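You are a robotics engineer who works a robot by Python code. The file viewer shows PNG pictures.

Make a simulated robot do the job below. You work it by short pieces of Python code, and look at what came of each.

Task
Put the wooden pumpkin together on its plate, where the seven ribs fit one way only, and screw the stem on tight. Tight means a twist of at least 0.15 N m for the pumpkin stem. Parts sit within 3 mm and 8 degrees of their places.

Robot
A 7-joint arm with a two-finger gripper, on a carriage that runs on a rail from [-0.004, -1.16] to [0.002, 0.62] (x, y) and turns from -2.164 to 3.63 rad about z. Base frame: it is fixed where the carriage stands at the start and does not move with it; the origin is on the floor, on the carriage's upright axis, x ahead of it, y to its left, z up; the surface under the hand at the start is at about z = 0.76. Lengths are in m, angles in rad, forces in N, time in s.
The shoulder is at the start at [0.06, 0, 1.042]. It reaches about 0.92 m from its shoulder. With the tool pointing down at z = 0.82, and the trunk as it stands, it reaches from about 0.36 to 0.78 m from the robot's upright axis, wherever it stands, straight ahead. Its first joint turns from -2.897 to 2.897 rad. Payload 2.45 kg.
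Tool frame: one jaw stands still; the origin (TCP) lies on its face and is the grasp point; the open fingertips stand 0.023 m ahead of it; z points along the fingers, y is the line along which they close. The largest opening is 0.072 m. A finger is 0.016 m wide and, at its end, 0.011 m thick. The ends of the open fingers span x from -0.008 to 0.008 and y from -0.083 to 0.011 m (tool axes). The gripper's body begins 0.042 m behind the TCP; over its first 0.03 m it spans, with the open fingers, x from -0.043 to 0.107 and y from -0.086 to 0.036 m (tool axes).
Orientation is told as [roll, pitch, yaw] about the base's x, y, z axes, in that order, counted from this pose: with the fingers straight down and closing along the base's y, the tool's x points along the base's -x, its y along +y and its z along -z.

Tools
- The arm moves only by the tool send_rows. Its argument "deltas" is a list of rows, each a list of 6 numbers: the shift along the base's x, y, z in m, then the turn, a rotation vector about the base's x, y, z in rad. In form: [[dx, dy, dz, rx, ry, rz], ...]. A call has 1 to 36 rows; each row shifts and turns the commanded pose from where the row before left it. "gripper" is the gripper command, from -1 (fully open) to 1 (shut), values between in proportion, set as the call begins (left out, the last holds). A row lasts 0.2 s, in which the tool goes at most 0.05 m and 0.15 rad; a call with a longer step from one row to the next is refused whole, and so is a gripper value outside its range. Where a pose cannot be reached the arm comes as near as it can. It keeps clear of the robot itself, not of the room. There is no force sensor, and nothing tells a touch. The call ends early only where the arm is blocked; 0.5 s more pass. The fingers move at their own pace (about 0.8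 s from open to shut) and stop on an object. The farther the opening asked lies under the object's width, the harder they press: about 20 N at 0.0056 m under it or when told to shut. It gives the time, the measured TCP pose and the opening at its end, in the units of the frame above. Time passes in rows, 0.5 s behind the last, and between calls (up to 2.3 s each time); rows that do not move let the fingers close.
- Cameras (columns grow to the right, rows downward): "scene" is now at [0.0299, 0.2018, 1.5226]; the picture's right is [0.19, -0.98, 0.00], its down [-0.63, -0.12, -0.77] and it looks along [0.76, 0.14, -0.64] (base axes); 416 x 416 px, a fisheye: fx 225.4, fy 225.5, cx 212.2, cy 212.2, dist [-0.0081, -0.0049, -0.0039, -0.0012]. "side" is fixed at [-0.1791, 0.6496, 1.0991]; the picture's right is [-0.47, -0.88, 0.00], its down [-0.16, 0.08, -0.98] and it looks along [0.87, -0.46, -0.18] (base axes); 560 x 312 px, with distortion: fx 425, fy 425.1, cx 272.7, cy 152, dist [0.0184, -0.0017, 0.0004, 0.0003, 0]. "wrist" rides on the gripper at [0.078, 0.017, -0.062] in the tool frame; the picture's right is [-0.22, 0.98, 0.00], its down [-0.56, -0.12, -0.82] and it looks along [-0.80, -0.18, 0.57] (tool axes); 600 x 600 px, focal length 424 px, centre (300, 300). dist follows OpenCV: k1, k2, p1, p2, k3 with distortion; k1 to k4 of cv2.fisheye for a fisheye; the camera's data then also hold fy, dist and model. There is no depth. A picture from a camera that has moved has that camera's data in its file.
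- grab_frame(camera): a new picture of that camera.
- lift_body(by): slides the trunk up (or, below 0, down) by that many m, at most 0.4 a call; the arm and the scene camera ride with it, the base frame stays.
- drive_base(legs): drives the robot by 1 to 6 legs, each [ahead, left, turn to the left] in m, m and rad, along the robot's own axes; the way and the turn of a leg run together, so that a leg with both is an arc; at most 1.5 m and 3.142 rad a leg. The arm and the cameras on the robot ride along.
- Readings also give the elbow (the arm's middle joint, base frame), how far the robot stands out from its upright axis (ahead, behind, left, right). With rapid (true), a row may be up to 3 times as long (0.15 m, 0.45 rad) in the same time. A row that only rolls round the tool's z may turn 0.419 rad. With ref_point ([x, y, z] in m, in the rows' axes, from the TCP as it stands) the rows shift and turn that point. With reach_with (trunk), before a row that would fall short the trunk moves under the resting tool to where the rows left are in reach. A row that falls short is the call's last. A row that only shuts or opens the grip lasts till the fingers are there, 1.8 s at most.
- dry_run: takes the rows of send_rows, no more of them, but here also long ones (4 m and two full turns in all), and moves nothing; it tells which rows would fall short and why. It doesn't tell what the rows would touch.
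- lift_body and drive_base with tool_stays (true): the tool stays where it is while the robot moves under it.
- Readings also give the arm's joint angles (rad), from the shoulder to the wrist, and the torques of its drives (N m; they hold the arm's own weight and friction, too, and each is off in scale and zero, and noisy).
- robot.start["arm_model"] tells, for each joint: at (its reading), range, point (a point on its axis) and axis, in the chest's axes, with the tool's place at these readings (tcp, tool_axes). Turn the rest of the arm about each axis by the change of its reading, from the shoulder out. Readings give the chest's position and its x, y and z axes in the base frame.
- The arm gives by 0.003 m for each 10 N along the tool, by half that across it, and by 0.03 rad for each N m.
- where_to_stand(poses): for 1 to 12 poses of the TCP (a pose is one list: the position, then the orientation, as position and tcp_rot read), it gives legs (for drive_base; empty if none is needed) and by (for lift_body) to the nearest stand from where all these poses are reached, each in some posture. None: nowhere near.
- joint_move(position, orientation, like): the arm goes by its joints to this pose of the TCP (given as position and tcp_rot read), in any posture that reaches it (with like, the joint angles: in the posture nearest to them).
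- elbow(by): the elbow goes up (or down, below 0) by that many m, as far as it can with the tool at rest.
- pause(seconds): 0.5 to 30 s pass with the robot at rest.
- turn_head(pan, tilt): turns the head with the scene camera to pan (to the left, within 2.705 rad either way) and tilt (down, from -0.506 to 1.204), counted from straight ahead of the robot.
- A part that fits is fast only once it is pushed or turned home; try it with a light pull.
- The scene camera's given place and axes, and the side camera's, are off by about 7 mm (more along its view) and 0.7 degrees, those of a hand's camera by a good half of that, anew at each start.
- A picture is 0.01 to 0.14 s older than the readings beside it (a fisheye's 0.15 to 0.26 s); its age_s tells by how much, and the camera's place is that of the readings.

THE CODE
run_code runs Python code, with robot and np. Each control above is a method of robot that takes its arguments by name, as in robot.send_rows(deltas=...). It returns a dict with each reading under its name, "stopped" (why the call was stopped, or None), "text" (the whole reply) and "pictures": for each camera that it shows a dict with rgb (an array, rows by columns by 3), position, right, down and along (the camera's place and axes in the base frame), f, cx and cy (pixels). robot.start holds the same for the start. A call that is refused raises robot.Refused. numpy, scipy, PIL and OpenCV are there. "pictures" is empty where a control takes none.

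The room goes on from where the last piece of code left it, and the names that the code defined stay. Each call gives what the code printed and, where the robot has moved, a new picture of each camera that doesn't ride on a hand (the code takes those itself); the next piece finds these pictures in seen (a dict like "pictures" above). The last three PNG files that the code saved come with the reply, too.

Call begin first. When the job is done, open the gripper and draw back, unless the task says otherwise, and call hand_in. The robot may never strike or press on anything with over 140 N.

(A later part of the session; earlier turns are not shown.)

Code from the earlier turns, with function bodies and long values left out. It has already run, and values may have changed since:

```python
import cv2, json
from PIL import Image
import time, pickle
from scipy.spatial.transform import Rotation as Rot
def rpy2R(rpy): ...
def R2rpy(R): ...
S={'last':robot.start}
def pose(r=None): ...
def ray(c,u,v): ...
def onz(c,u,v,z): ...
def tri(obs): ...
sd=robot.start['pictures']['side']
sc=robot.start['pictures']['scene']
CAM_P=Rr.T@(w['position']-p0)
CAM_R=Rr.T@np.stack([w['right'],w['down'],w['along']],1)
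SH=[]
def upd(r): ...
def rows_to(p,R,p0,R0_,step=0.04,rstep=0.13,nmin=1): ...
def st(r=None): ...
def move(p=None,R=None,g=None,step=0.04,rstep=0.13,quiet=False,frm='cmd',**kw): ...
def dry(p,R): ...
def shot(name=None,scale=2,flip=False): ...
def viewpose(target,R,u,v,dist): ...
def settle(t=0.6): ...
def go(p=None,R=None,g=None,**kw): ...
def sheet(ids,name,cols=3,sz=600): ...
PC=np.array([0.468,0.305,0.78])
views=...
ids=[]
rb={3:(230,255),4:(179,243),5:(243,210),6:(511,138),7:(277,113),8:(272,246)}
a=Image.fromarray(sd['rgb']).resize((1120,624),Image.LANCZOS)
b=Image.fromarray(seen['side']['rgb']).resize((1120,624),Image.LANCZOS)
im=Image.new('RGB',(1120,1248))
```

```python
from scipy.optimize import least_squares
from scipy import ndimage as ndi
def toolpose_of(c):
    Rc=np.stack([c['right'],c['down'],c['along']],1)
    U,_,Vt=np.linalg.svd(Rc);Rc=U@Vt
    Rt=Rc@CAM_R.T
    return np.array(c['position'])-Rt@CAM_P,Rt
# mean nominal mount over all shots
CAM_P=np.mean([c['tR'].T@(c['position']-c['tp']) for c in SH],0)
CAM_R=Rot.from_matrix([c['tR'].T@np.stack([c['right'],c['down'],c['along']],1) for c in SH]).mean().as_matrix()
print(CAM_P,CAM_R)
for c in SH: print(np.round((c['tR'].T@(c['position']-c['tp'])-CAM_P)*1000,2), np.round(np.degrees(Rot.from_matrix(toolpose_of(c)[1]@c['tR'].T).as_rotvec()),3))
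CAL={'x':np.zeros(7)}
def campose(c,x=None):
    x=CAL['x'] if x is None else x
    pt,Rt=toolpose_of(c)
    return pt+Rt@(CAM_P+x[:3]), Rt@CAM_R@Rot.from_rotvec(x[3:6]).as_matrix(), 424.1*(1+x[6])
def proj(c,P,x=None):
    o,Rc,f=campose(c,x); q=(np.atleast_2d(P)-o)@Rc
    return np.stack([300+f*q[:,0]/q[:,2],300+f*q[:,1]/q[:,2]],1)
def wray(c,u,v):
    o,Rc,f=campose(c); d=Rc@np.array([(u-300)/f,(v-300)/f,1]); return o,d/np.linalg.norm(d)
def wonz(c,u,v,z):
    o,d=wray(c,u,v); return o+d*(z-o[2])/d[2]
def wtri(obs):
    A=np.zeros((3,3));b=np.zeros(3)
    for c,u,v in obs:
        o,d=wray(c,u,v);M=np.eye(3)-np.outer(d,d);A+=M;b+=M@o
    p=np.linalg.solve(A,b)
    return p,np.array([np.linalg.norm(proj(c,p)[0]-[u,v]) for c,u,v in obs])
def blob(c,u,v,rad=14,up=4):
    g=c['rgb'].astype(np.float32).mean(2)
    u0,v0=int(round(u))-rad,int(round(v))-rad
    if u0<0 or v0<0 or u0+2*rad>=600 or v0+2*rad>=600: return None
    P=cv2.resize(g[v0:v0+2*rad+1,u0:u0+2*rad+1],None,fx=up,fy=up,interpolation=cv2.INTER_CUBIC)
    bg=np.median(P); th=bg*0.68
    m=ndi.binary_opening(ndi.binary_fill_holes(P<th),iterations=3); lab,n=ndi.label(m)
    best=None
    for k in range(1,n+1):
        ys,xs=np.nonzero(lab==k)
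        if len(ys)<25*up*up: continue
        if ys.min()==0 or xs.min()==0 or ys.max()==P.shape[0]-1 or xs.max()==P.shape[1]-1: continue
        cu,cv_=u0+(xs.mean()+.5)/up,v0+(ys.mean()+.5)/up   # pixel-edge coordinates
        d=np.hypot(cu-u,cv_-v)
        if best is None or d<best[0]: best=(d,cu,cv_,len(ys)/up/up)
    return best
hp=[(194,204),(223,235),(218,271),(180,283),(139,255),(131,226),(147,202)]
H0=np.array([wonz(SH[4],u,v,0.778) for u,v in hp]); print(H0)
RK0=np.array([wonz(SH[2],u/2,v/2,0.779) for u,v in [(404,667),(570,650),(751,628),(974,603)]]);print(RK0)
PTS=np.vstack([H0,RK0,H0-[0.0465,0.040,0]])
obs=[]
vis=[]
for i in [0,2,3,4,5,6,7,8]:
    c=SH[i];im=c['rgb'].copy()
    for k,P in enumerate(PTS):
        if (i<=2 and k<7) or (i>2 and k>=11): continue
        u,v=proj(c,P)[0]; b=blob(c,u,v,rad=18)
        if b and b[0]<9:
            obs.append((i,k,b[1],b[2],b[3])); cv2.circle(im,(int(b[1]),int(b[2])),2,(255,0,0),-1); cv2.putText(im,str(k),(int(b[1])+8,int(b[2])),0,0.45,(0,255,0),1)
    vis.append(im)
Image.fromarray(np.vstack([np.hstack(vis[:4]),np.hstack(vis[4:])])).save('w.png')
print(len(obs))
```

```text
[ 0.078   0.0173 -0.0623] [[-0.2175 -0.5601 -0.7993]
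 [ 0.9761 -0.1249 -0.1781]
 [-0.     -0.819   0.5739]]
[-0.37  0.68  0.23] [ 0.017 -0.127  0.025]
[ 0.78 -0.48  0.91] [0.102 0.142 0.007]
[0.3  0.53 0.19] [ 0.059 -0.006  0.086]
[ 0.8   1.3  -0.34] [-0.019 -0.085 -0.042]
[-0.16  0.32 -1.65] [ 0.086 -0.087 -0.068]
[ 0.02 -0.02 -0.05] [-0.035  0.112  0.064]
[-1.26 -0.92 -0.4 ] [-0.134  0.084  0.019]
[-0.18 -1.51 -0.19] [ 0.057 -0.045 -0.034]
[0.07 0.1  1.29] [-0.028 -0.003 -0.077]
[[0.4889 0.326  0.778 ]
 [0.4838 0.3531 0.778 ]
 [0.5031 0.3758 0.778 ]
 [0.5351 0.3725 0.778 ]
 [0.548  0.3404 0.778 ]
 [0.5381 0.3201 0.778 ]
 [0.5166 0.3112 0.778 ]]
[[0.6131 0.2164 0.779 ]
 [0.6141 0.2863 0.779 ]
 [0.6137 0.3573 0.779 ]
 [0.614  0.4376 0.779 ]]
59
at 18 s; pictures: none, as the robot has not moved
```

View /workdir/runs/start0/w.png

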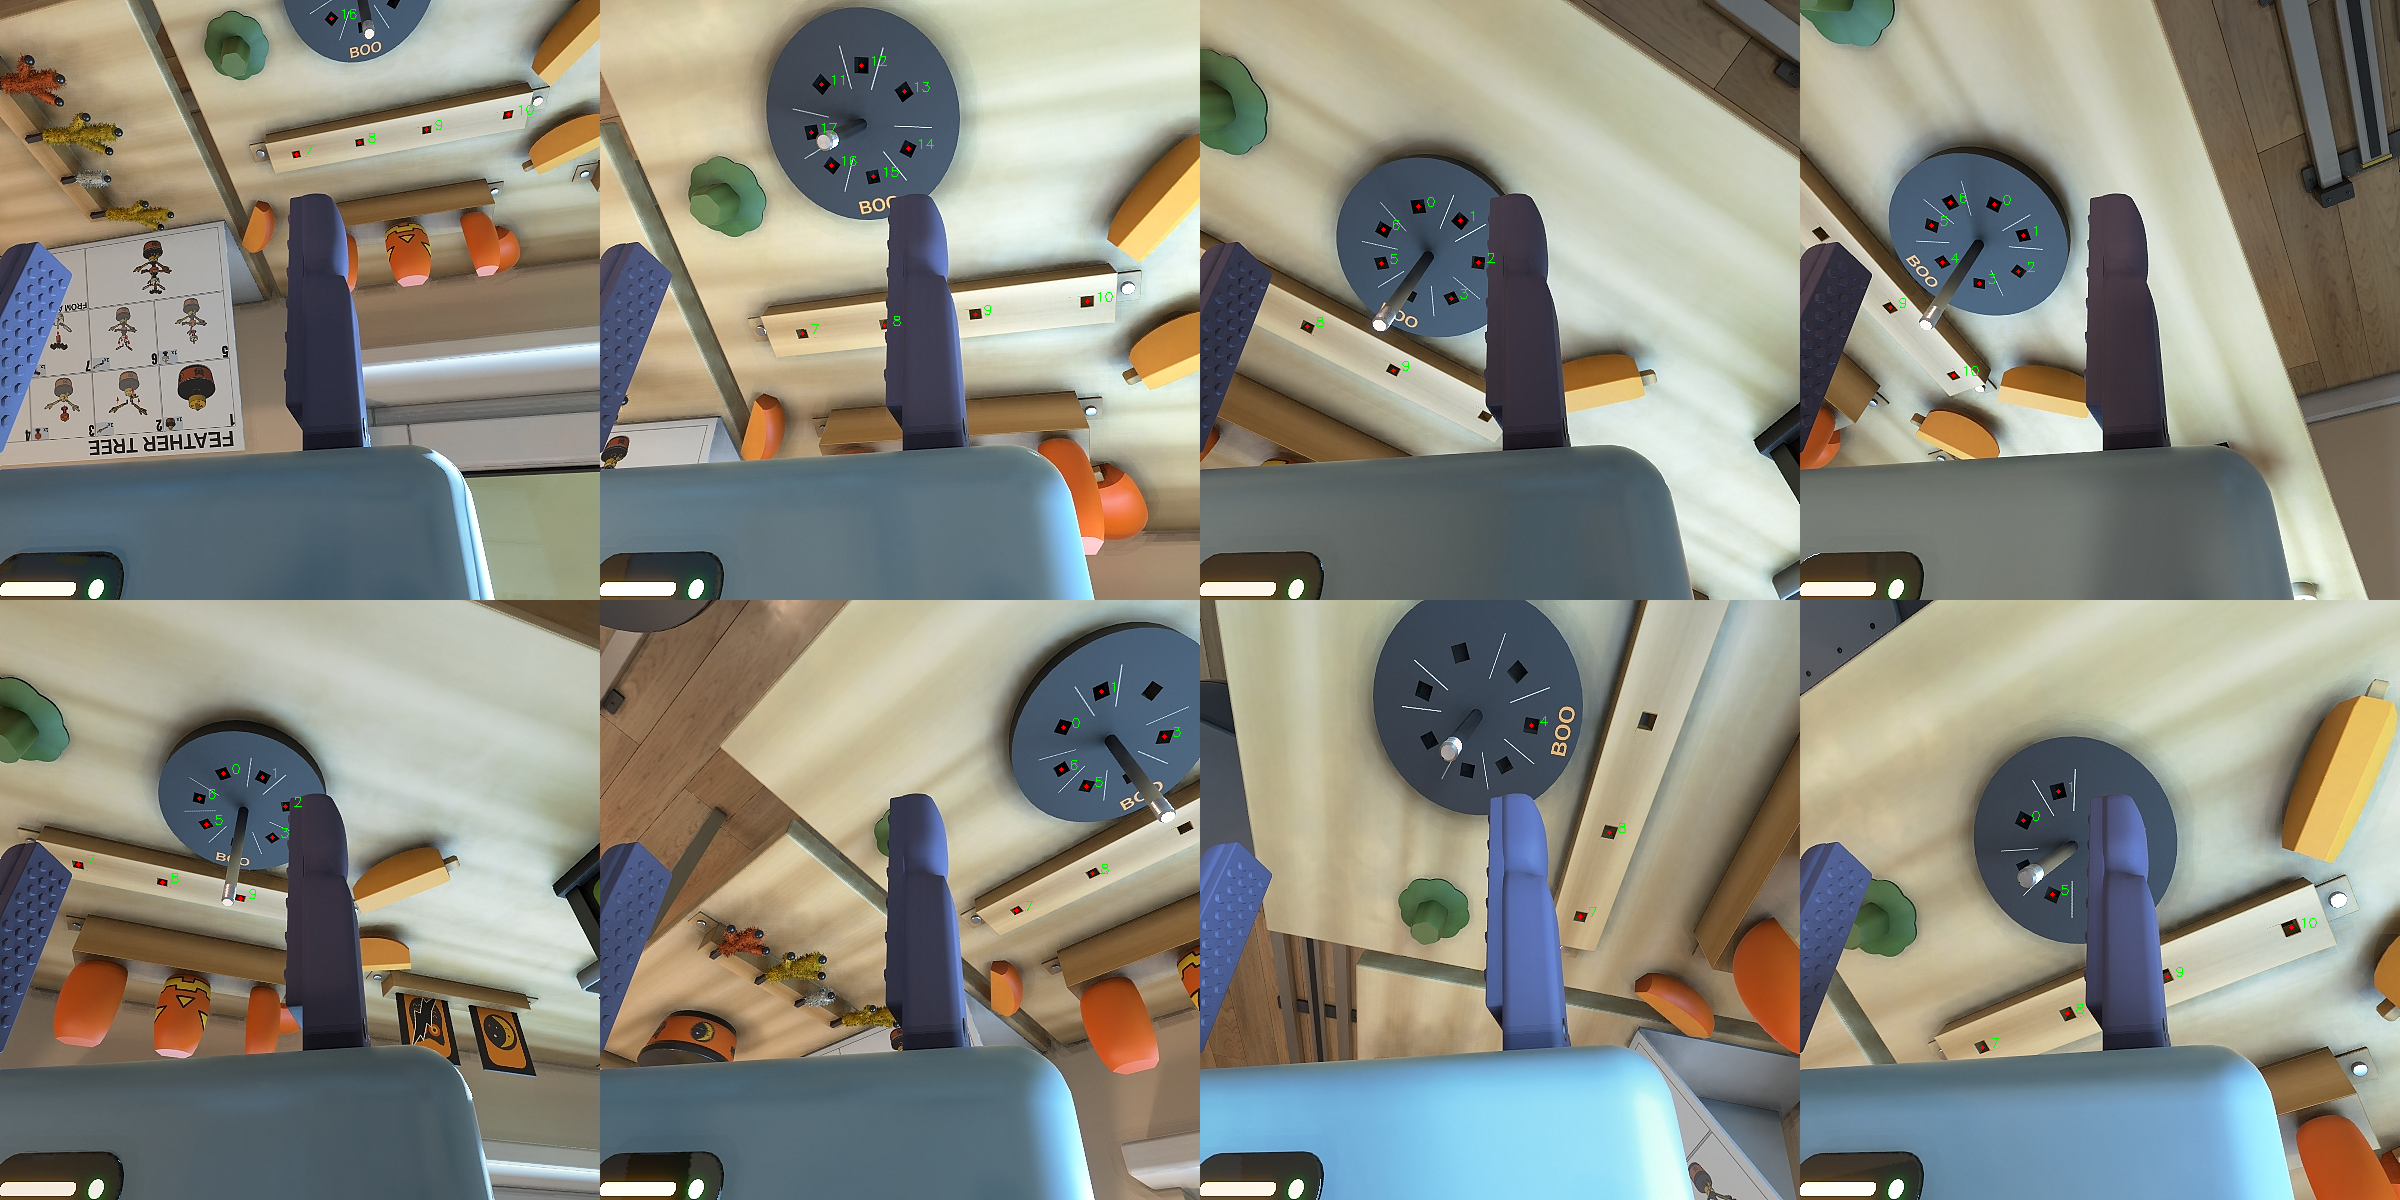

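```python
obs=[o for o in obs if not (o[0]==2 and o[1] in (8,17)) and not (o[0]==8 and o[1]==9) and not(o[0]==5 and o[1] in(2,9))]
obs+= [(7,k,*blob(SH[7],u,v,rad=18)[1:]) for k,(u,v) in {0:(229,140),1:(224,90),2:(260,52),3:(318,71),5:(304,165),6:(267,170),9:(447,120)}.items() if blob(SH[7],u,v,rad=18) and k!=0]
def ba(mode,obs,fixf=True):
    ids=sorted(set(o[0] for o in obs)); ks=sorted(set(o[1] for o in obs))
    TP={}
    for i in ids:
        a=toolpose_of(SH[i]);b=(SH[i]['tp'],SH[i]['tR'])
        TP[i]=a if mode=='cam' else b if mode=='tcp' else ((a[0]+b[0])/2,Rot.from_matrix([a[1],b[1]]).mean().as_matrix())
    def f(z):
        x=z[:7];P=dict(zip(ks,z[7:].reshape(-1,3)));r=[]
        for i,k,u,v,_ in obs:
            pt,Rt=TP[i];o=pt+Rt@(CAM_P+x[:3]);Rc=Rt@CAM_R@Rot.from_rotvec(x[3:6]).as_matrix();q=(P[k]-o)@Rc;ff=424.1*(1+x[6])
            r+=[300+ff*q[0]/q[2]-u,300+ff*q[1]/q[2]-v]
        return np.r_[r,x[:3]/0.004*.3,x[3:6]/0.007*.3,x[6]/(1e-5 if fixf else 0.02),[(P[k][2]-0.778)/0.05 for k in ks]]
    s=least_squares(f,np.r_[np.zeros(7),PTS[ks].ravel()],loss='soft_l1',f_scale=0.5,x_scale=0.001)
    r=s.fun[:2*len(obs)].reshape(-1,2)
    print(mode,'rms',np.sqrt((r**2).mean()),'x',s.x[:3]*1000,np.degrees(s.x[3:6]),s.x[6])
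    print({i:np.round(r[[j for j,o in enumerate(obs) if o[0]==i]].mean(0),2).tolist() for i in ids})
    return s.x[:7],dict(zip(ks,s.x[7:].reshape(-1,3)))
for m in('tcp','avg','cam'): x,P=ba(m,obs)
for k in P: print(k,P[k])
ba('cam',obs,False);
```

```text
tcp rms 0.5693824828085421 x [-3.9933  2.2403  3.9579] [ 0.6545 -0.4979  0.0915] -6.375093901115036e-09
{0: [0.36, -0.18], 2: [0.44, -0.16], 3: [-0.25, -0.93], 4: [-0.01, 1.03], 5: [-0.18, -0.05], 6: [-0.2, 0.24], 7: [-0.01, 0.07], 8: [0.71, 0.22]}
avg rms 0.3846985804867167 x [-2.0519  1.9623  3.7813] [ 0.4684 -0.197  -0.1434] -2.8854425877795644e-09
{0: [0.1, -0.2], 2: [0.19, -0.05], 3: [-0.5, -0.8], 4: [0.34, 0.31], 5: [-0.3, 0.17], 6: [-0.15, 0.23], 7: [-0.01, -0.2], 8: [0.43, 0.33]}
cam rms 0.4485039996629781 x [-0.1048  1.8657  3.7968] [ 0.3063  0.0936 -0.3874] 4.551771005849217e-09
{0: [-0.09, -0.19], 2: [-0.01, 0.08], 3: [-0.49, -0.34], 4: [0.91, -0.08], 5: [-0.2, 0.6], 6: [-0.02, 0.23], 7: [-0.13, -0.5], 8: [0.3, 0.49]}
0 [0.485  0.3249 0.7755]
1 [0.4797 0.3516 0.7753]
2 [0.4986 0.3741 0.7757]
3 [0.5314 0.371  0.7748]
4 [0.5452 0.3445 0.7758]
5 [0.5332 0.319  0.775 ]
6 [0.511  0.3112 0.7748]
7 [0.6099 0.22   0.7759]
8 [0.6099 0.29   0.7757]
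9 [0.6099 0.3599 0.7763]
10 [0.6091 0.4398 0.7768]
11 [0.4379 0.2847 0.778 ]
12 [0.4325 0.3115 0.778 ]
13 [0.4512 0.334  0.778 ]
14 [0.4838 0.3306 0.778 ]
15 [0.4972 0.3046 0.778 ]
16 [0.4856 0.2787 0.7771]
cam rms 0.4443906507105731 x [0.4714 2.0433 2.8459] [ 0.3864  0.0812 -0.3784] 0.0038778107757465896
{0: [-0.06, -0.22], 2: [-0.01, 0.08], 3: [-0.48, -0.35], 4: [0.88, -0.06], 5: [-0.23, 0.63], 6: [-0.02, 0.21], 7: [-0.12, -0.49], 8: [0.31, 0.46]}
at 18 s; pictures: none, as the robot has not moved
```

```python
go([0.50,0.33,1.05],rpy2R([0,0.3,0]))
r=upd(robot.drive_base(legs=[[0,0.28,0]],tool_stays=True)); print(r['text'])
settle(); S['cmd']=pose(); st()
```

```text
p [0.4994 0.331  1.0515] err mm [-0.6  1.   1.5] rot err [-0.11  0.11 -0.2 ] open 0.0722 q [-0.415, 0.703, 0.309, 1.335, -0.499, 1.632, 0.197]
time_s: 25.6
position: [0.4991, 0.3336, 1.0517]
tcp_rot: [-0.003, 0.301, 0.007]
opening: 0.0722
joint angles: [0.066, 0.464, 0.234, 1.758, -0.48, 1.457, -0.227]
joint torques: [-1.36, -17.21, 0.0, -6.46, -0.11, 0.15, 0.04]
elbow: [0.2759, 0.2737, 1.3879]
trunk travel left (down, up): [-0.525, 0.065]
robot x, y, heading: [0.0027, 0.2769, 0.008]
stands out: [0.609, 0.228, 0.556, 1.648]
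chest position: [0.0002, 0.2759, 1.0421]
chest axes: [[0.9999, 0.0108, -0.0002], [-0.0108, 0.9999, 0.0], [0.0002, 0.0, 1.0]]
head pan, tilt: [0.188, 0.693]
t 26.2 p [0.499, 0.3338, 1.0518] rpy [-0.003, 0.301, 0.007] open 0.0722 q [0.066, 0.464, 0.234, 1.758, -0.48, 1.457, -0.227] tq [-0.55, -16.96, 0.22, -7.04, -0.12, 0.14, -0.01]
at 26 s; pictures: scene, side
```

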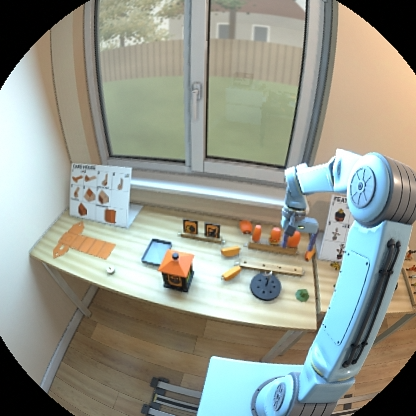

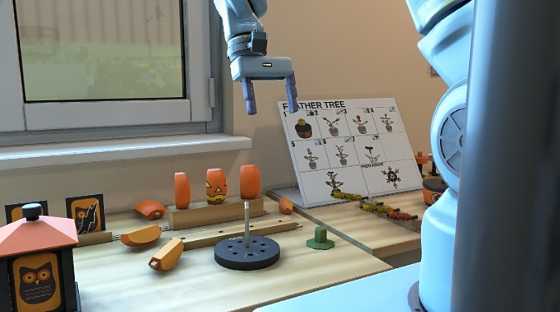

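```python
CAL['x']=ba('avg',obs)[0]
_tp_old=toolpose_of
def toolpose_cam(c): return _tp_old(c)
def toolpose_avg(c):
    if 'fp' in c: return c['fp'],c['fR']
    a=toolpose_cam(c)
    return (a[0]+c['tp'])/2,Rot.from_matrix([a[1],c['tR']]).mean().as_matrix()
def campose(c,x=None):
    x=CAL['x'] if x is None else x
    pt,Rt=toolpose_avg(c)
    return pt+Rt@(CAM_P+x[:3]), Rt@CAM_R@Rot.from_rotvec(x[3:6]).as_matrix(), 424.1*(1+x[6])
sc2=seen['scene']
print('sill corner',tri([(sd,755/3,413/3),(sc,745/3,585/3)]))
print('sheet top corner',tri([(sd,834/3,305/3),(SH[0],490/2,900/2)]))
print('sheet bottom corner',tri([(sd,917/3,625/3),(SH[0],449/2,441/2)]))
print('lantern knob',tri([(sd,95/3,617/3),(sc,322/3,720/3),(sc2,176,253)]))
print('cards top',tri([(sd,308/3,582/3),(sc,477/3,650/3)]))
ids=[]
for tgt,rpy,u,v,d in [([0.727,0.325,0.86],[0,0.55,0],300,100,0.24),([0.727,0.245,0.86],[0,0.7,0],190,220,0.2),([0.727,0.325,0.86],[0,0.7,0],190,220,0.2),([0.727,0.405,0.86],[0,0.7,0],190,220,0.2)]:
    R=rpy2R(rpy);p=viewpose(tgt,R,u,v,d);print(p,p-R[:,2]*0.18,dry(p,R))
```

```text
avg rms 0.3846985804867167 x [-2.0519  1.9623  3.7813] [ 0.4684 -0.197  -0.1434] -2.8854425877795644e-09
{0: [0.1, -0.2], 2: [0.19, -0.05], 3: [-0.5, -0.8], 4: [0.34, 0.31], 5: [-0.3, 0.17], 6: [-0.15, 0.23], 7: [-0.01, -0.2], 8: [0.43, 0.33]}
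sill corner (array([0.8462, 0.1863, 0.9421]), array([0.0146, 0.0146]))
sheet top corner (array([0.8471, 0.0958, 1.0282]), array([0.0032, 0.0032]))
sheet bottom corner (array([0.7025, 0.0944, 0.7649]), array([0.0034, 0.0034]))
lantern knob (array([0.4861, 0.6921, 0.9276]), array([0.015 , 0.0084, 0.0068]))
cards top (array([0.7206, 0.5717, 0.8666]), array([0.0084, 0.0084]))
[0.7708 0.3335 1.0045] [0.8649 0.3335 1.1579] would fall short: row 3, 4 (row 3: joint 6 at its end (1 is at the shoulder); short by 0.008 m and 0.0 rad; no clear posture reaches the last pose from here; with reach_with the robot looks for a place from which the rows are in reach)
[0.743  0.3053 0.9464] [0.859  0.3053 1.084 ] would fall short: row 4 (row 4: joint 6 at its end (1 is at the shoulder); short by 0.064 m and 0.105 rad; no clear posture reaches the last pose from here; with reach_with the robot looks for a place from which the rows are in reach)
[0.743  0.3853 0.9464] [0.859  0.3853 1.084 ] would fall short: row 3, 4 (row 3: the arm is stretched; short by 0.004 m and 0.0 rad; no clear posture reaches the last pose from here; with reach_with the robot looks for a place from which the rows are in reach)
[0.743  0.4653 0.9464] [0.859  0.4653 1.084 ] would fall short: row 3, 4 (row 3: joint 6 at its end (1 is at the shoulder); short by 0.012 m and 0.017 rad; no clear posture reaches the last pose from here; with reach_with the robot looks for a place from which the rows are in reach)
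at 26 s; pictures: scene, side
```

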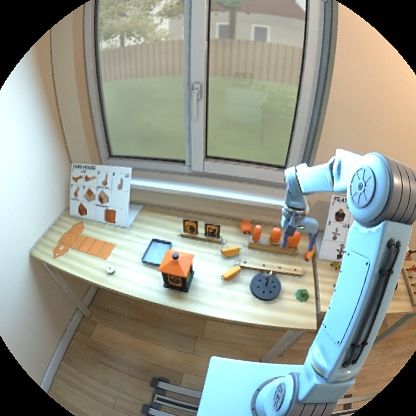

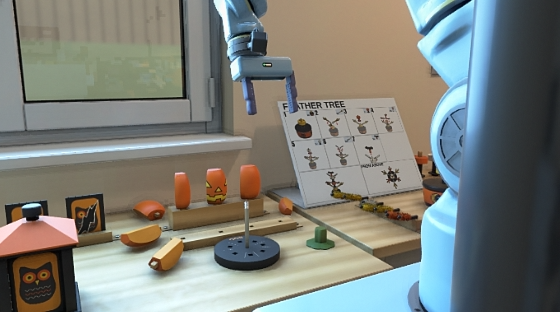

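```python
AM=robot.start['arm_model']
A_at=np.array(AM['at']);A_pt=np.array(AM['point']);A_ax=np.array(AM['axis']);A_ax/=np.linalg.norm(A_ax,axis=1)[:,None];A_rng=np.array(AM['range'])
A_tR=np.array(AM['tool_axes']).T; U,_,Vt=np.linalg.svd(A_tR);A_tR=U@Vt
def chest(r=None):
    r=r or S['last']; Rc=np.array(r['chest axes']).T;U,_,Vt=np.linalg.svd(Rc); return np.array(r['chest position']),U@Vt
def rod(a,t):
    K=np.array([[0,-a[2],a[1]],[a[2],0,-a[0]],[-a[1],a[0],0]]);return np.eye(3)+np.sin(t)*K+(1-np.cos(t))*K@K
def fk(q,ch=None,full=False):
    t,R=ch or chest(); t=t.copy();R=R.copy();pts=[];axs=[]
    for j in range(7):
        pts.append(t+R@A_pt[j]);axs.append(R@A_ax[j])
        Rj=rod(A_ax[j],q[j]-A_at[j]); t=t+R@(A_pt[j]-Rj@A_pt[j]);R=R@Rj
    p=t+R@np.array(AM['tcp']);Rt=R@A_tR
    return (p,Rt,np.array(pts),np.array(axs)) if full else (p,Rt)
def ik(p,R,q0,ch=None,it=100,marg=0.05):
    q=np.array(q0,float);ch=ch or chest()
    for _ in range(it):
        pp,Rt,pts,axs=fk(q,ch,True)
        e=np.r_[p-pp,0.3*Rot.from_matrix(R@Rt.T).as_rotvec()]
        if np.linalg.norm(e)<1e-5: break
        J=np.vstack([np.cross(axs,pp-pts).T,0.3*axs.T])
        dq=J.T@np.linalg.solve(J@J.T+1e-4*np.eye(6),e)
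        lim=((q<=A_rng[:,0]+marg+1e-9)&(dq<0))|((q>=A_rng[:,1]-marg-1e-9)&(dq>0))
        if lim.any():
            J[:,lim]=0;dq=J.T@np.linalg.solve(J@J.T+1e-4*np.eye(6),e)
        dq*=min(1,0.3/max(1e-9,np.abs(dq).max()))
        q=np.clip(q+dq,A_rng[:,0]+marg,A_rng[:,1]-marg)
    return q,np.linalg.norm(e)
q=S['last']['joint angles'];print(fk(q)[0],R2rpy(fk(q)[1]),pose()[0]);print(fk(q,full=True)[2])
print(fk(np.zeros(7),full=True))
def qnow(): return np.array(S['last']['joint angles'])
def trace(p,R,n=12,q=None,p0=None,R0_=None,ch=None):
    pc,Rc=S['cmd'] if p0 is None else (p0,R0_); q=qnow() if q is None else q
    rv=Rot.from_matrix(R@Rc.T).as_rotvec();worst=0
    for k in range(1,n+1):
        q,e=ik(pc+(np.array(p)-pc)*k/n,Rot.from_rotvec(rv*k/n).as_matrix()@Rc,q,ch);worst=max(worst,e)
    return q,worst
for yaw in np.radians([-90,-135,-180,90,135,180]):
    q=qnow();pc,Rc=S['cmd']
    for k in range(1,13):
        q,e=ik(np.array([0.52,0.34,0.95]),rpy2R([0,0,yaw*k/12]),q)
    print(np.degrees(yaw),q,round(e,4))
```

```text
[0.4982 0.3335 1.0529] [-0.0013  0.3004  0.0061] [0.499  0.3338 1.0518]
[[0.0601 0.2766 0.8737]
 [0.0601 0.2766 1.0421]
 [0.1146 0.2737 1.151 ]
 [0.2752 0.2737 1.3884]
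 [0.3795 0.2932 1.3573]
 [0.5519 0.334  1.2263]
 [0.5312 0.3338 1.1595]]
(array([0.0601, 0.2767, 1.9536]), array([[ 0.9999, -0.011 , -0.    ],
       [ 0.011 ,  0.9999,  0.    ],
       [ 0.    , -0.    ,  1.    ]]), array([[0.0601, 0.2766, 0.8737],
       [0.0601, 0.2766, 1.0421],
       [0.0602, 0.2767, 1.1639],
       [0.0984, 0.2771, 1.448 ],
       [0.0601, 0.2766, 1.5517],
       [0.0601, 0.2767, 1.772 ],
       [0.0601, 0.2767, 1.842 ]]), array([[ 0.    ,  0.    , -1.    ],
       [-0.0109,  0.9999,  0.    ],
       [-0.0001,  0.    ,  1.    ],
       [-0.0109,  0.9999,  0.    ],
       [-0.    ,  0.    ,  1.    ],
       [-0.0094,  0.8659,  0.5002],
       [-0.    ,  0.    ,  1.    ]]))
-90.0 [-0.299   0.5512 -0.2292  1.9682  0.0058  0.7478  1.3301] 0.0
-135.0 [-0.4596  0.5816 -0.4469  1.9682  0.1848  0.7858  1.9316] 0.0
-180.0 [-0.6149  0.6371 -0.6684  1.9682  0.3574  0.8562  2.5234] 0.0
90.0 [ 0.2944  0.6086  0.5685  1.9681 -0.709   0.82   -1.1956] 0.0
135.0 [ 0.4081  0.6601  0.7363  1.9681 -0.8733  0.8858 -1.87  ] 0.0
180.0 [ 0.4991  0.721   0.8821  1.968  -1.0215  0.9644 -2.5693] 0.0
at 26 s; pictures: none, as the robot has not moved
```

```python
def look(tgt,rpy,u,v,d,zmin=0.93):
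    R=rpy2R(rpy);p=viewpose(tgt,R,u,v,d)
    assert p[2]>=zmin,p
    q,e=trace(p,R); assert e<1e-3,(e,q)
    assert go(p,R)
    c=shot(); c['q']=qnow(); c['ch']=chest(); return c['id']
ids=[look([0.727,0.405,0.85],[0,0.1,0],190,240,0.22,0.9),
look([0.727,0.325,0.85],[0,0.1,0],190,240,0.22,0.9),
look([0.727,0.245,0.85],[0,0.1,0],190,240,0.22,0.9),
look([0.70,0.16,0.775],[0,0.15,-0.3],200,130,0.23,0.9)]
sheet(ids,'w.png',cols=2,sz=900)
```

```text
p [0.6723 0.4744 0.9408] err mm [-1.3 -0.5  1.8] rot err [ 0.23 -0.06  0.15] open 0.0722 q [-0.202, 0.974, 0.19, 1.098, -0.527, 1.388, -0.009]
shot 9
p [0.6762 0.3955 0.9418] err mm [2.6 0.6 2.8] rot err [ 0.17 -0.11  0.04] open 0.0722 q [-0.079, 0.93, 0.185, 1.189, -0.513, 1.332, -0.101]
shot 10
p [0.6769 0.3161 0.9398] err mm [3.3 1.2 0.8] rot err [ 0.17 -0.11  0.04] open 0.0722 q [0.044, 0.906, 0.176, 1.248, -0.504, 1.292, -0.206]
shot 11
p [0.7072 0.2194 0.9082] err mm [1.7 1.  4.1] rot err [ 0.15 -0.29  0.2 ] open 0.0722 q [0.152, 1.058, 0.101, 1.012, -0.473, 1.443, -0.18]
shot 12
at 33 s; pictures: scene, side, w.png
```

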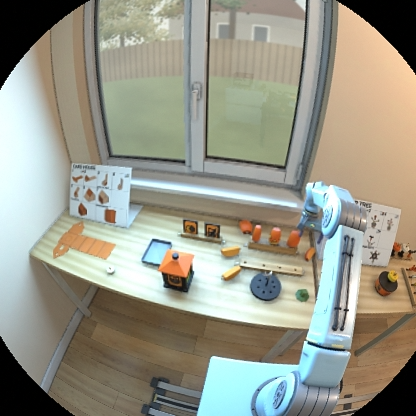

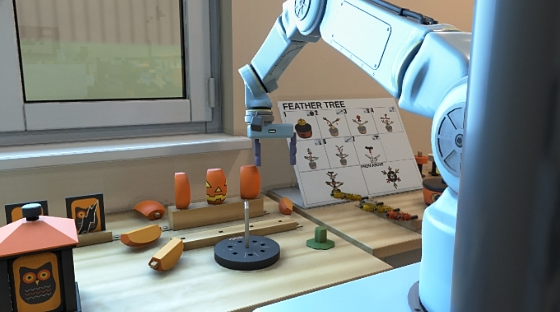

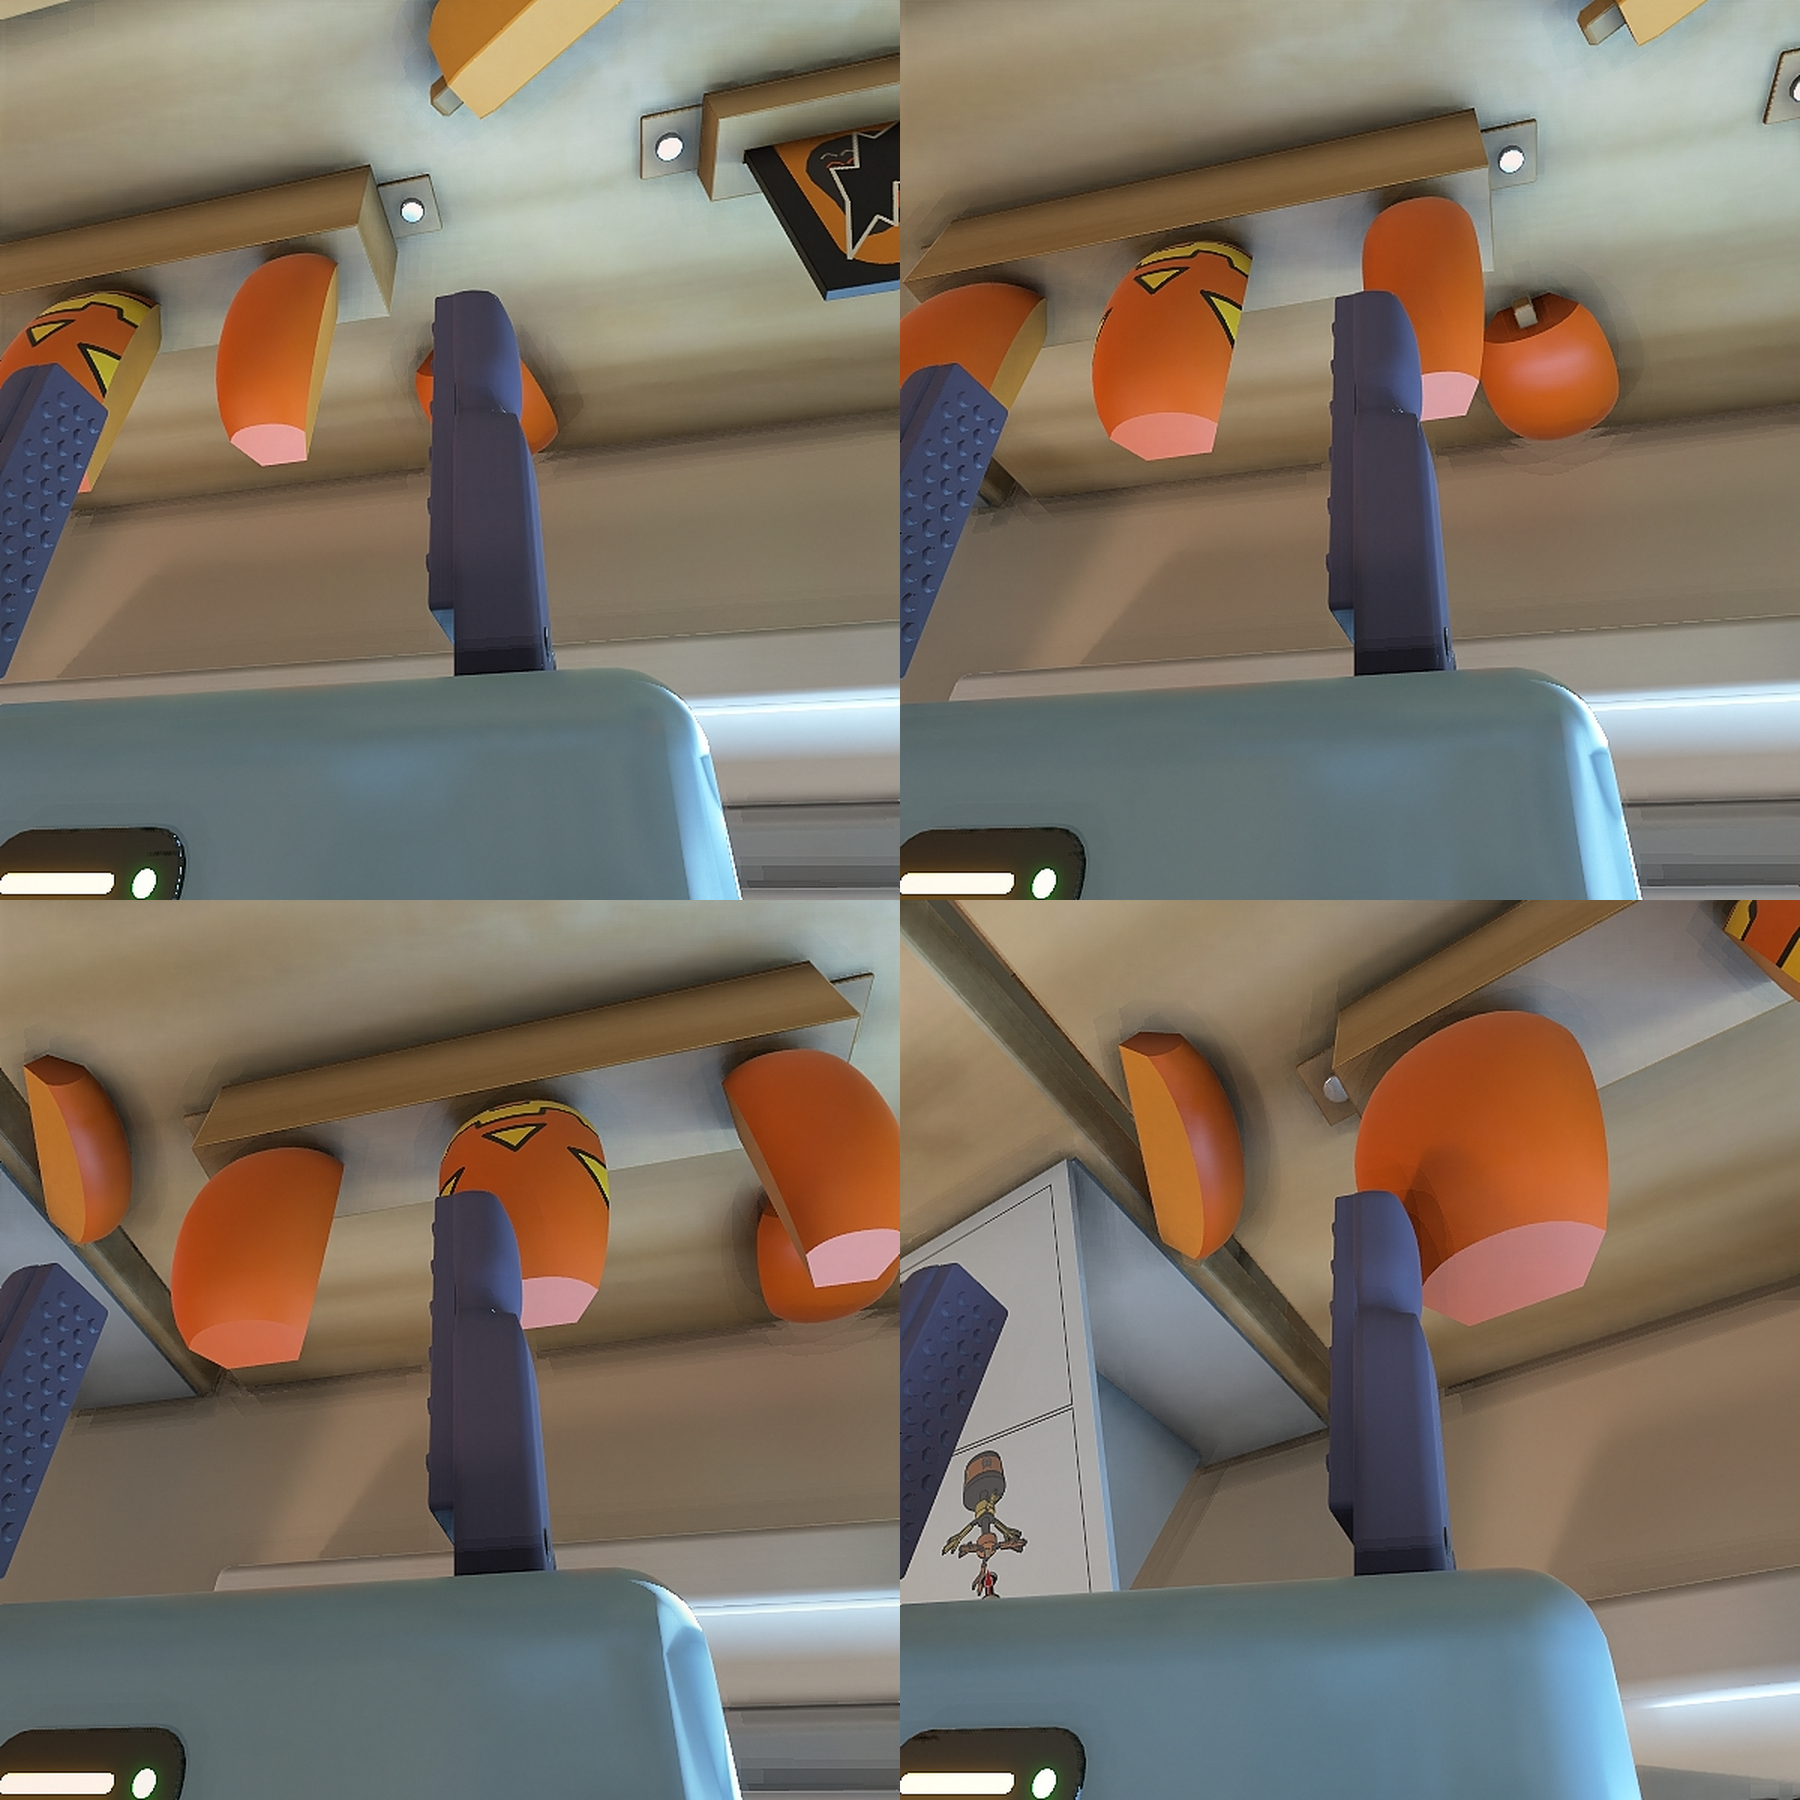

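```python
go(S['cmd'][0]+[-0.03,0.02,0.08])
# gripper point cloud in the tool frame
def boxpts(lo,hi,d=0.004):
    g=[np.linspace(a,b,max(2,int(np.ceil((b-a)/d))+1)) for a,b in zip(lo,hi)]
    P=np.stack(np.meshgrid(*g,indexing='ij'),-1).reshape(-1,3)
    on=np.any(np.isclose(P,lo)|np.isclose(P,hi),axis=1);return P[on]
def grip_pts(op):
    return dict(fix=boxpts([-.008,0,-.042],[.008,.012,.023],.003),mov=boxpts([-.008,-op-.012,-.042],[.008,-op,.023],.003),
      body=boxpts([-.043,-.086,-.085],[.043,.036,-.042],.008),cam=boxpts([.043,-.005,-.10],[.107,.04,-.042],.008),wrist=boxpts([-.05,-.05,-.20],[.05,.05,-.085],.012))
OBS={'table':([0.3,-1.2,0.5],[0.95,1.4,0.758]),'sill':([0.83,0.15,0.90],[1.0,1.3,0.95]),'wall':([0.89,-1.5,0.5],[1.2,1.5,2]),
 'sheet':([0.69,-0.35,0.75],[0.9,0.105,1.04]),'lantern':([0.40,0.61,0.75],[0.56,0.77,0.94]),'cards':([0.69,0.53,0.75],[0.75,0.76,0.87]),
 'rack1':([0.592,0.185,0.75],[0.628,0.475,0.777]),'rack2':([0.705,0.21,0.75],[0.75,0.44,0.806]),'feathers':([0.40,-0.08,0.75],[0.70,0.07,0.83]),
 'S1':([0.706,0.385,0.80],[0.74,0.425,0.888]),'S2':([0.706,0.30,0.80],[0.74,0.35,0.888]),'S3':([0.706,0.215,0.80],[0.74,0.275,0.888]),
 'rod':([0.507,0.338,0.75],[0.517,0.348,0.872]),'plate':([0.448,0.279,0.75],[0.576,0.407,0.776]),'stem':([0.46,0.17,0.75],[0.52,0.23,0.805]),
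 'robot':([-0.25,0.0,0],[0.25,0.55,0.88])}
def clear(p,R,op=0.072,skip=(),n=4):
    out=[]
    for gn,P in grip_pts(op).items():
        W=P@R.T+p
        for k,(lo,hi) in OBS.items():
            if k in skip: continue
            d=np.linalg.norm(np.maximum(0,np.maximum(np.array(lo)-W,W-np.array(hi))),axis=1).min();out.append((round(float(d),4),gn,k))
    return sorted(out)[:n]
def pathclear(p,R,op=0.072,skip=(),n=10):
    pc,Rc=S['cmd'];rv=Rot.from_matrix(R@Rc.T).as_rotvec()
    return min(clear(pc+(np.array(p)-pc)*k/n,Rot.from_rotvec(rv*k/n).as_matrix()@Rc,op,skip,1)[0] for k in range(1,n+1))
def sgo(p,R,mc=0.015,skip=(),op=0.072,**kw):
    q,e=trace(p,R); assert e<1e-3,('reach',e,q)
    cl=pathclear(p,R,op,skip); assert cl[0]>=mc,cl
    assert go(p,R,**kw)
def shot2(name=None,scale=2):
    c=shot(name,scale); c['q']=qnow(); c['ch']=chest(); c['op']=S['last']['opening']; pickle.dump(c,open('shots/%03d.pkl'%c['id'],'wb')); return c
def look(tgt,rpy,u,v,d,mc=0.02):
    R=rpy2R(rpy);p=viewpose(tgt,R,u,v,d); sgo(p,R,mc); return shot2()['id']
ids=[look([0.67,0.505,0.775],[0,0.3,0.3],190,150,0.26),
look([0.555,0.50,0.775],[0,0.45,0.3],190,150,0.24),
look([0.555,0.50,0.775],[0,0.35,1.3],190,150,0.24),
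look([0.67,0.505,0.775],[0,0.35,1.3],190,150,0.26)]
sheet(ids,'w.png',cols=2,sz=900)
```

```text
p [0.6742 0.239  0.9849] err mm [-1.3  0.6  0.8] rot err [ 0.22 -0.07  0.19] open 0.0722 q [0.15, 0.874, 0.134, 1.157, -0.501, 1.494, -0.157]
p [0.6404 0.5736 0.9282] err mm [-0.7 -0.8  1. ] rot err [ 0.14 -0.08 -0.09] open 0.0722 q [-0.382, 1.148, 0.195, 0.768, -0.703, 1.85, -0.361]
shot 13
Traceback (most recent call last):
  File "code15", line 36, in <module>
    look([0.555,0.50,0.775],[0,0.45,0.3],190,150,0.24),
    ~~~~^^^^^^^^^^^^^^^^^^^^^^^^^^^^^^^^^^^^^^^^^^^^^^
  File "code15", line 34, in look
    R=rpy2R(rpy);p=viewpose(tgt,R,u,v,d); sgo(p,R,mc); return shot2()['id']
                                          ~~~^^^^^^^^
  File "code15", line 29, in sgo
    cl=pathclear(p,R,op,skip); assert cl[0]>=mc,cl
                                      ^^^^^^^^^
AssertionError: (0.0046, 'body', 'lantern')
at 38 s; pictures: scene, side
```

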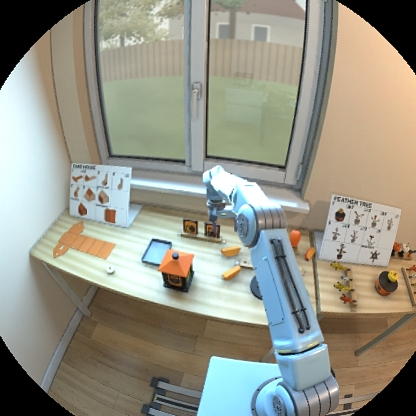

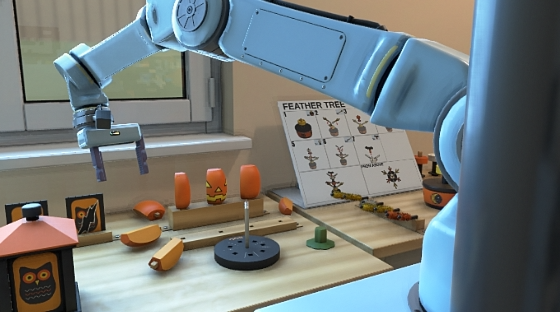

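```python
ids=[13,look([0.555,0.50,0.775],[0,0.45,0.3],400,110,0.25),
look([0.555,0.50,0.775],[0,0.35,1.3],190,150,0.25),
look([0.67,0.505,0.775],[0,0.35,1.3],190,150,0.27)]
sheet(ids,'w.png',cols=2,sz=900)
```

```text
p [0.5794 0.4659 0.9321] err mm [-1.2  1.3  0. ] rot err [ 0.18 -0.24 -0.22] open 0.0722 q [-0.201, 0.934, 0.243, 1.279, -0.654, 1.672, -0.34]
shot 14
p [0.4868 0.5209 0.9189] err mm [-0.2 -0.6  0.7] rot err [0.06 0.21 0.04] open 0.0722 q [-0.335, 0.771, 0.377, 1.714, -0.883, 1.253, -0.635]
shot 15
p [0.5973 0.5256 0.9389] err mm [3.2 1.  2.4] rot err [ 0.11  0.19 -0.08] open 0.0722 q [-0.335, 0.93, 0.309, 1.258, -0.948, 1.541, -0.97]
shot 16
at 44 s; pictures: scene, side, w.png
```

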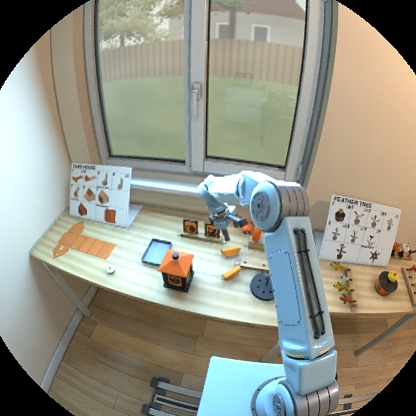

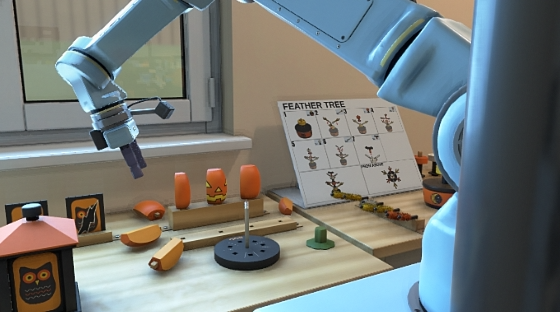

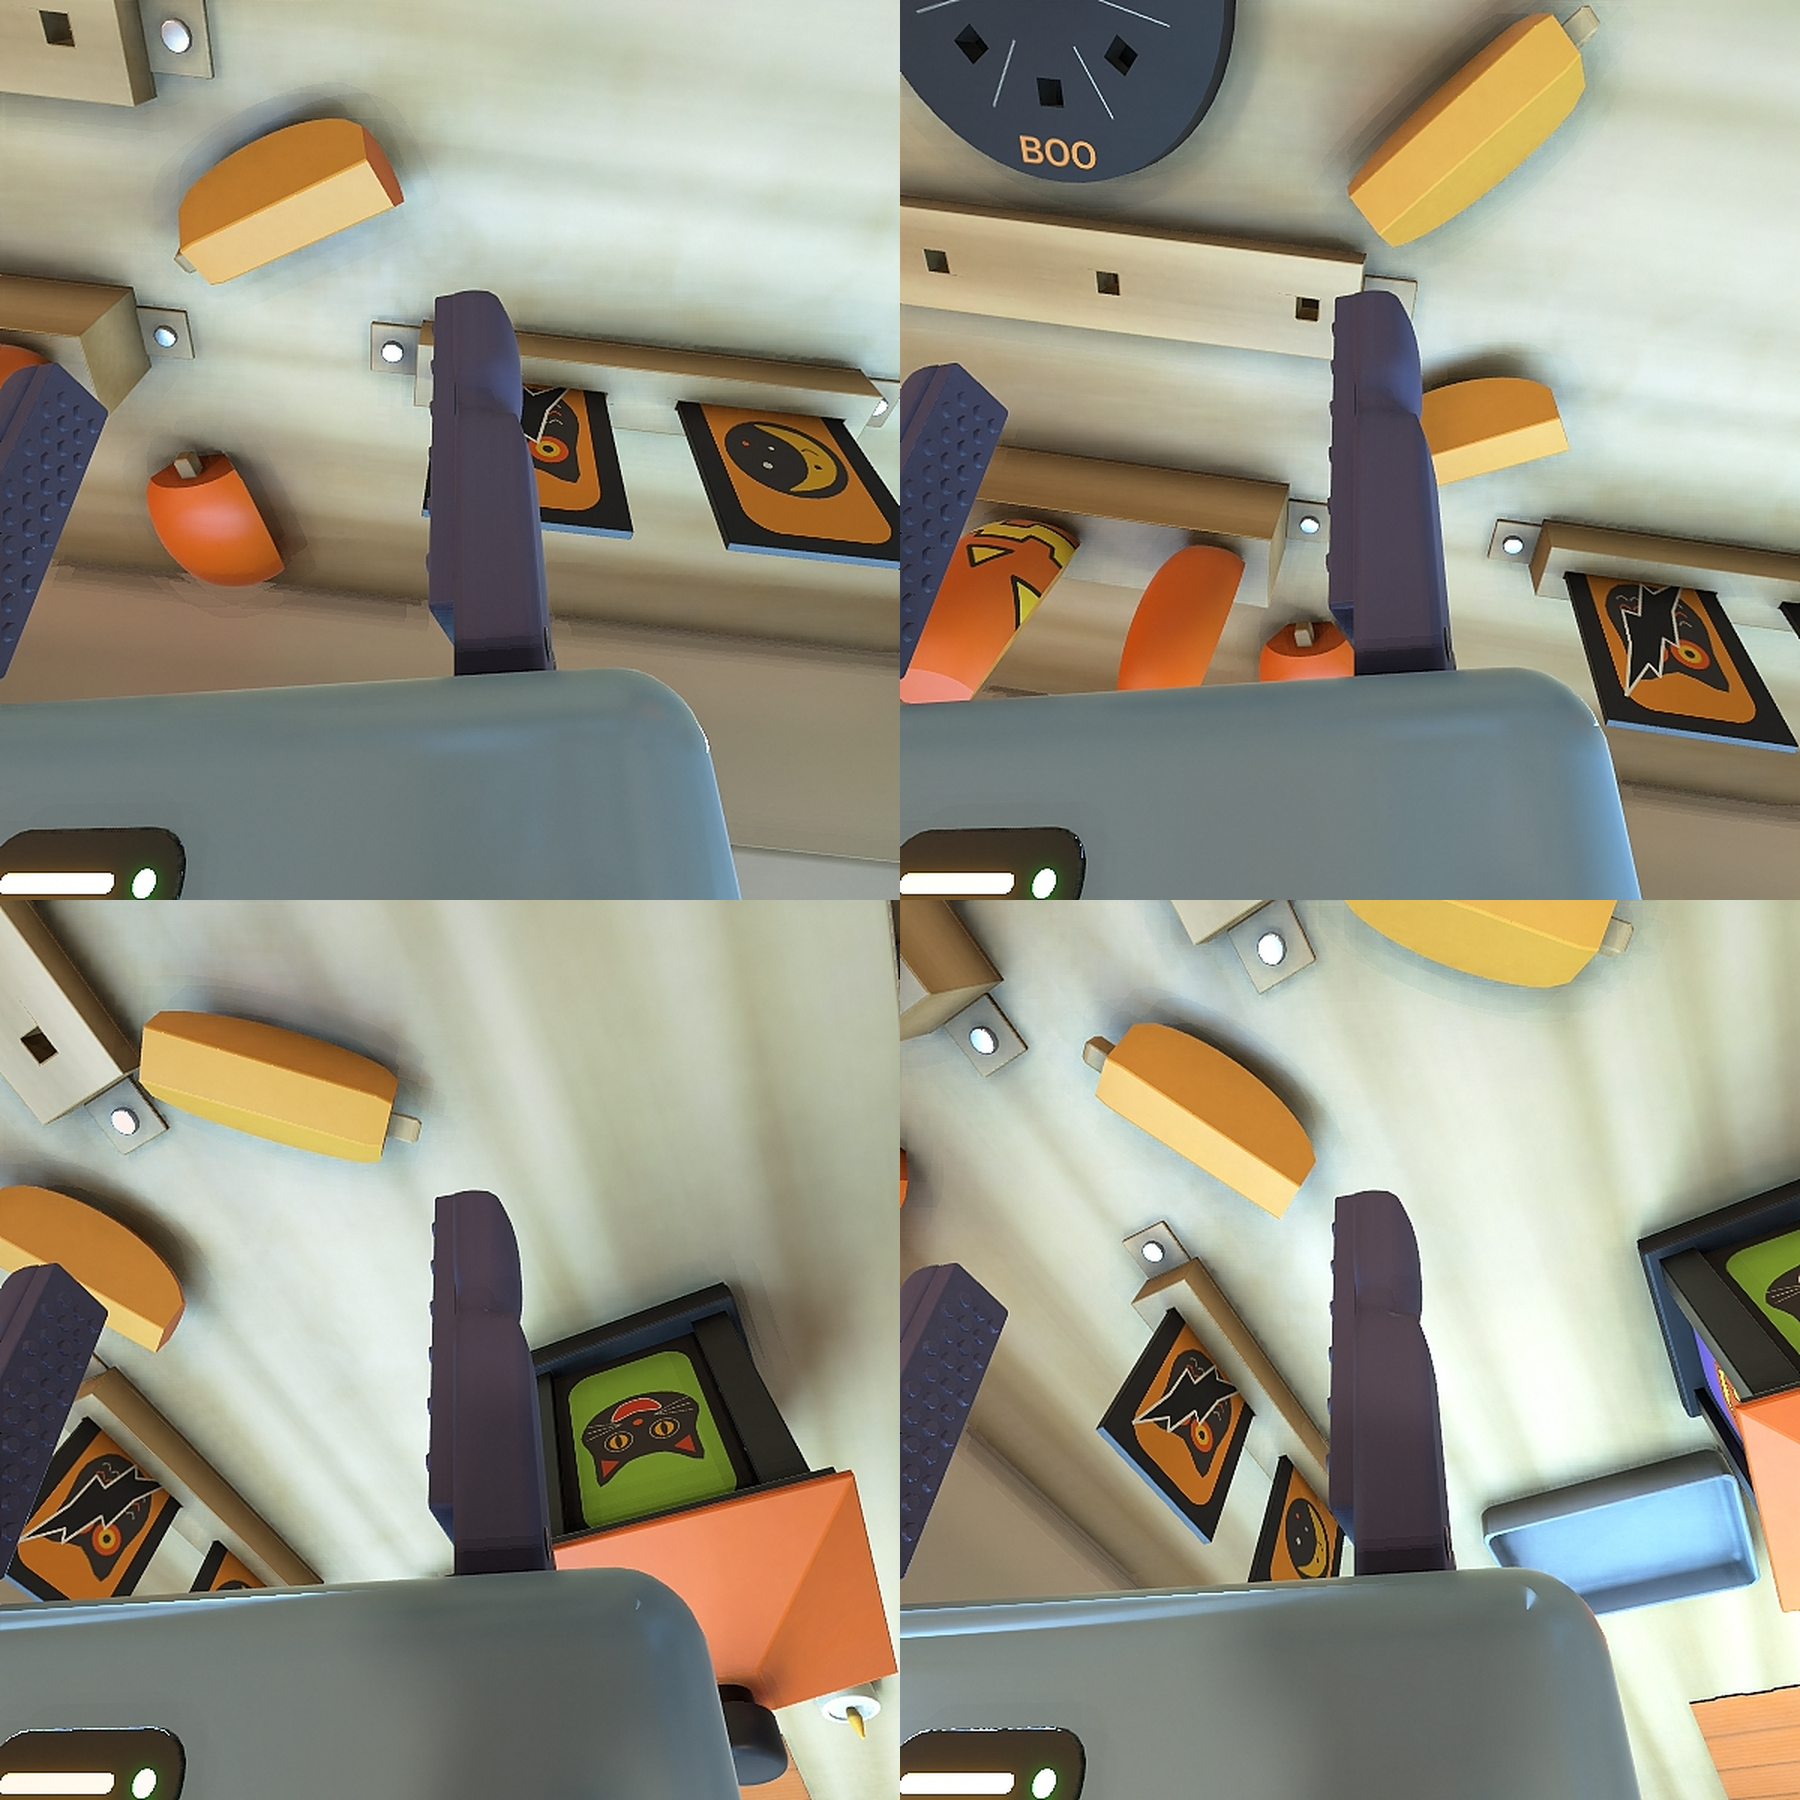

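```python
sgo([0.56,0.36,1.0],rpy2R([0,0.1,0]))
sgo([0.56,0.36,1.0],rpy2R([0,0.2,-1.57]))
ids=[]
ids.append(look([0.727,0.36,0.86],[0,0.4,-1.8],190,150,0.22))
ids.append(look([0.727,0.40,0.86],[0,0.6,-2.6],190,220,0.20))
ids.append(look([0.727,0.30,0.86],[0,0.6,-3.1],190,220,0.20))
sheet(ids,'w.png',cols=2,sz=900)
```

```text
p [0.5598 0.3599 0.9999] err mm [-0.2 -0.1 -0.1] rot err [ 0.17 -0.23  0.16] open 0.0722 q [0.007, 0.579, 0.222, 1.707, -0.426, 1.129, -0.04]
p [0.5595 0.3603 1.0003] err mm [-0.5  0.3  0.3] rot err [-0.11  0.11  0.02] open 0.0722 q [-0.133, 0.532, -0.072, 1.792, 0.065, 0.969, 1.175]
p [0.7835 0.3271 0.9815] err mm [ 0.7 -5.3  6.3] rot err [ 0.03 -0.39  0.24] open 0.0722 q [0.014, 1.126, -0.08, 0.668, 0.033, 1.541, 1.189]
shot 17
p [0.7515 0.3431 0.9514] err mm [-0.3 -1.4  3.9] rot err [-0.27 -0.1   0.15] open 0.0722 q [-0.058, 0.853, -0.08, 1.417, 0.684, 0.541, 1.82]
shot 18
p [0.721  0.2397 0.949 ] err mm [-1.2  0.3  1.5] rot err [-0.19  0.05  0.1 ] open 0.0722 q [-0.08, 0.78, -0.255, 1.616, 0.901, 0.309, 2.093]
shot 19
at 58 s; pictures: scene, side, w.png
```

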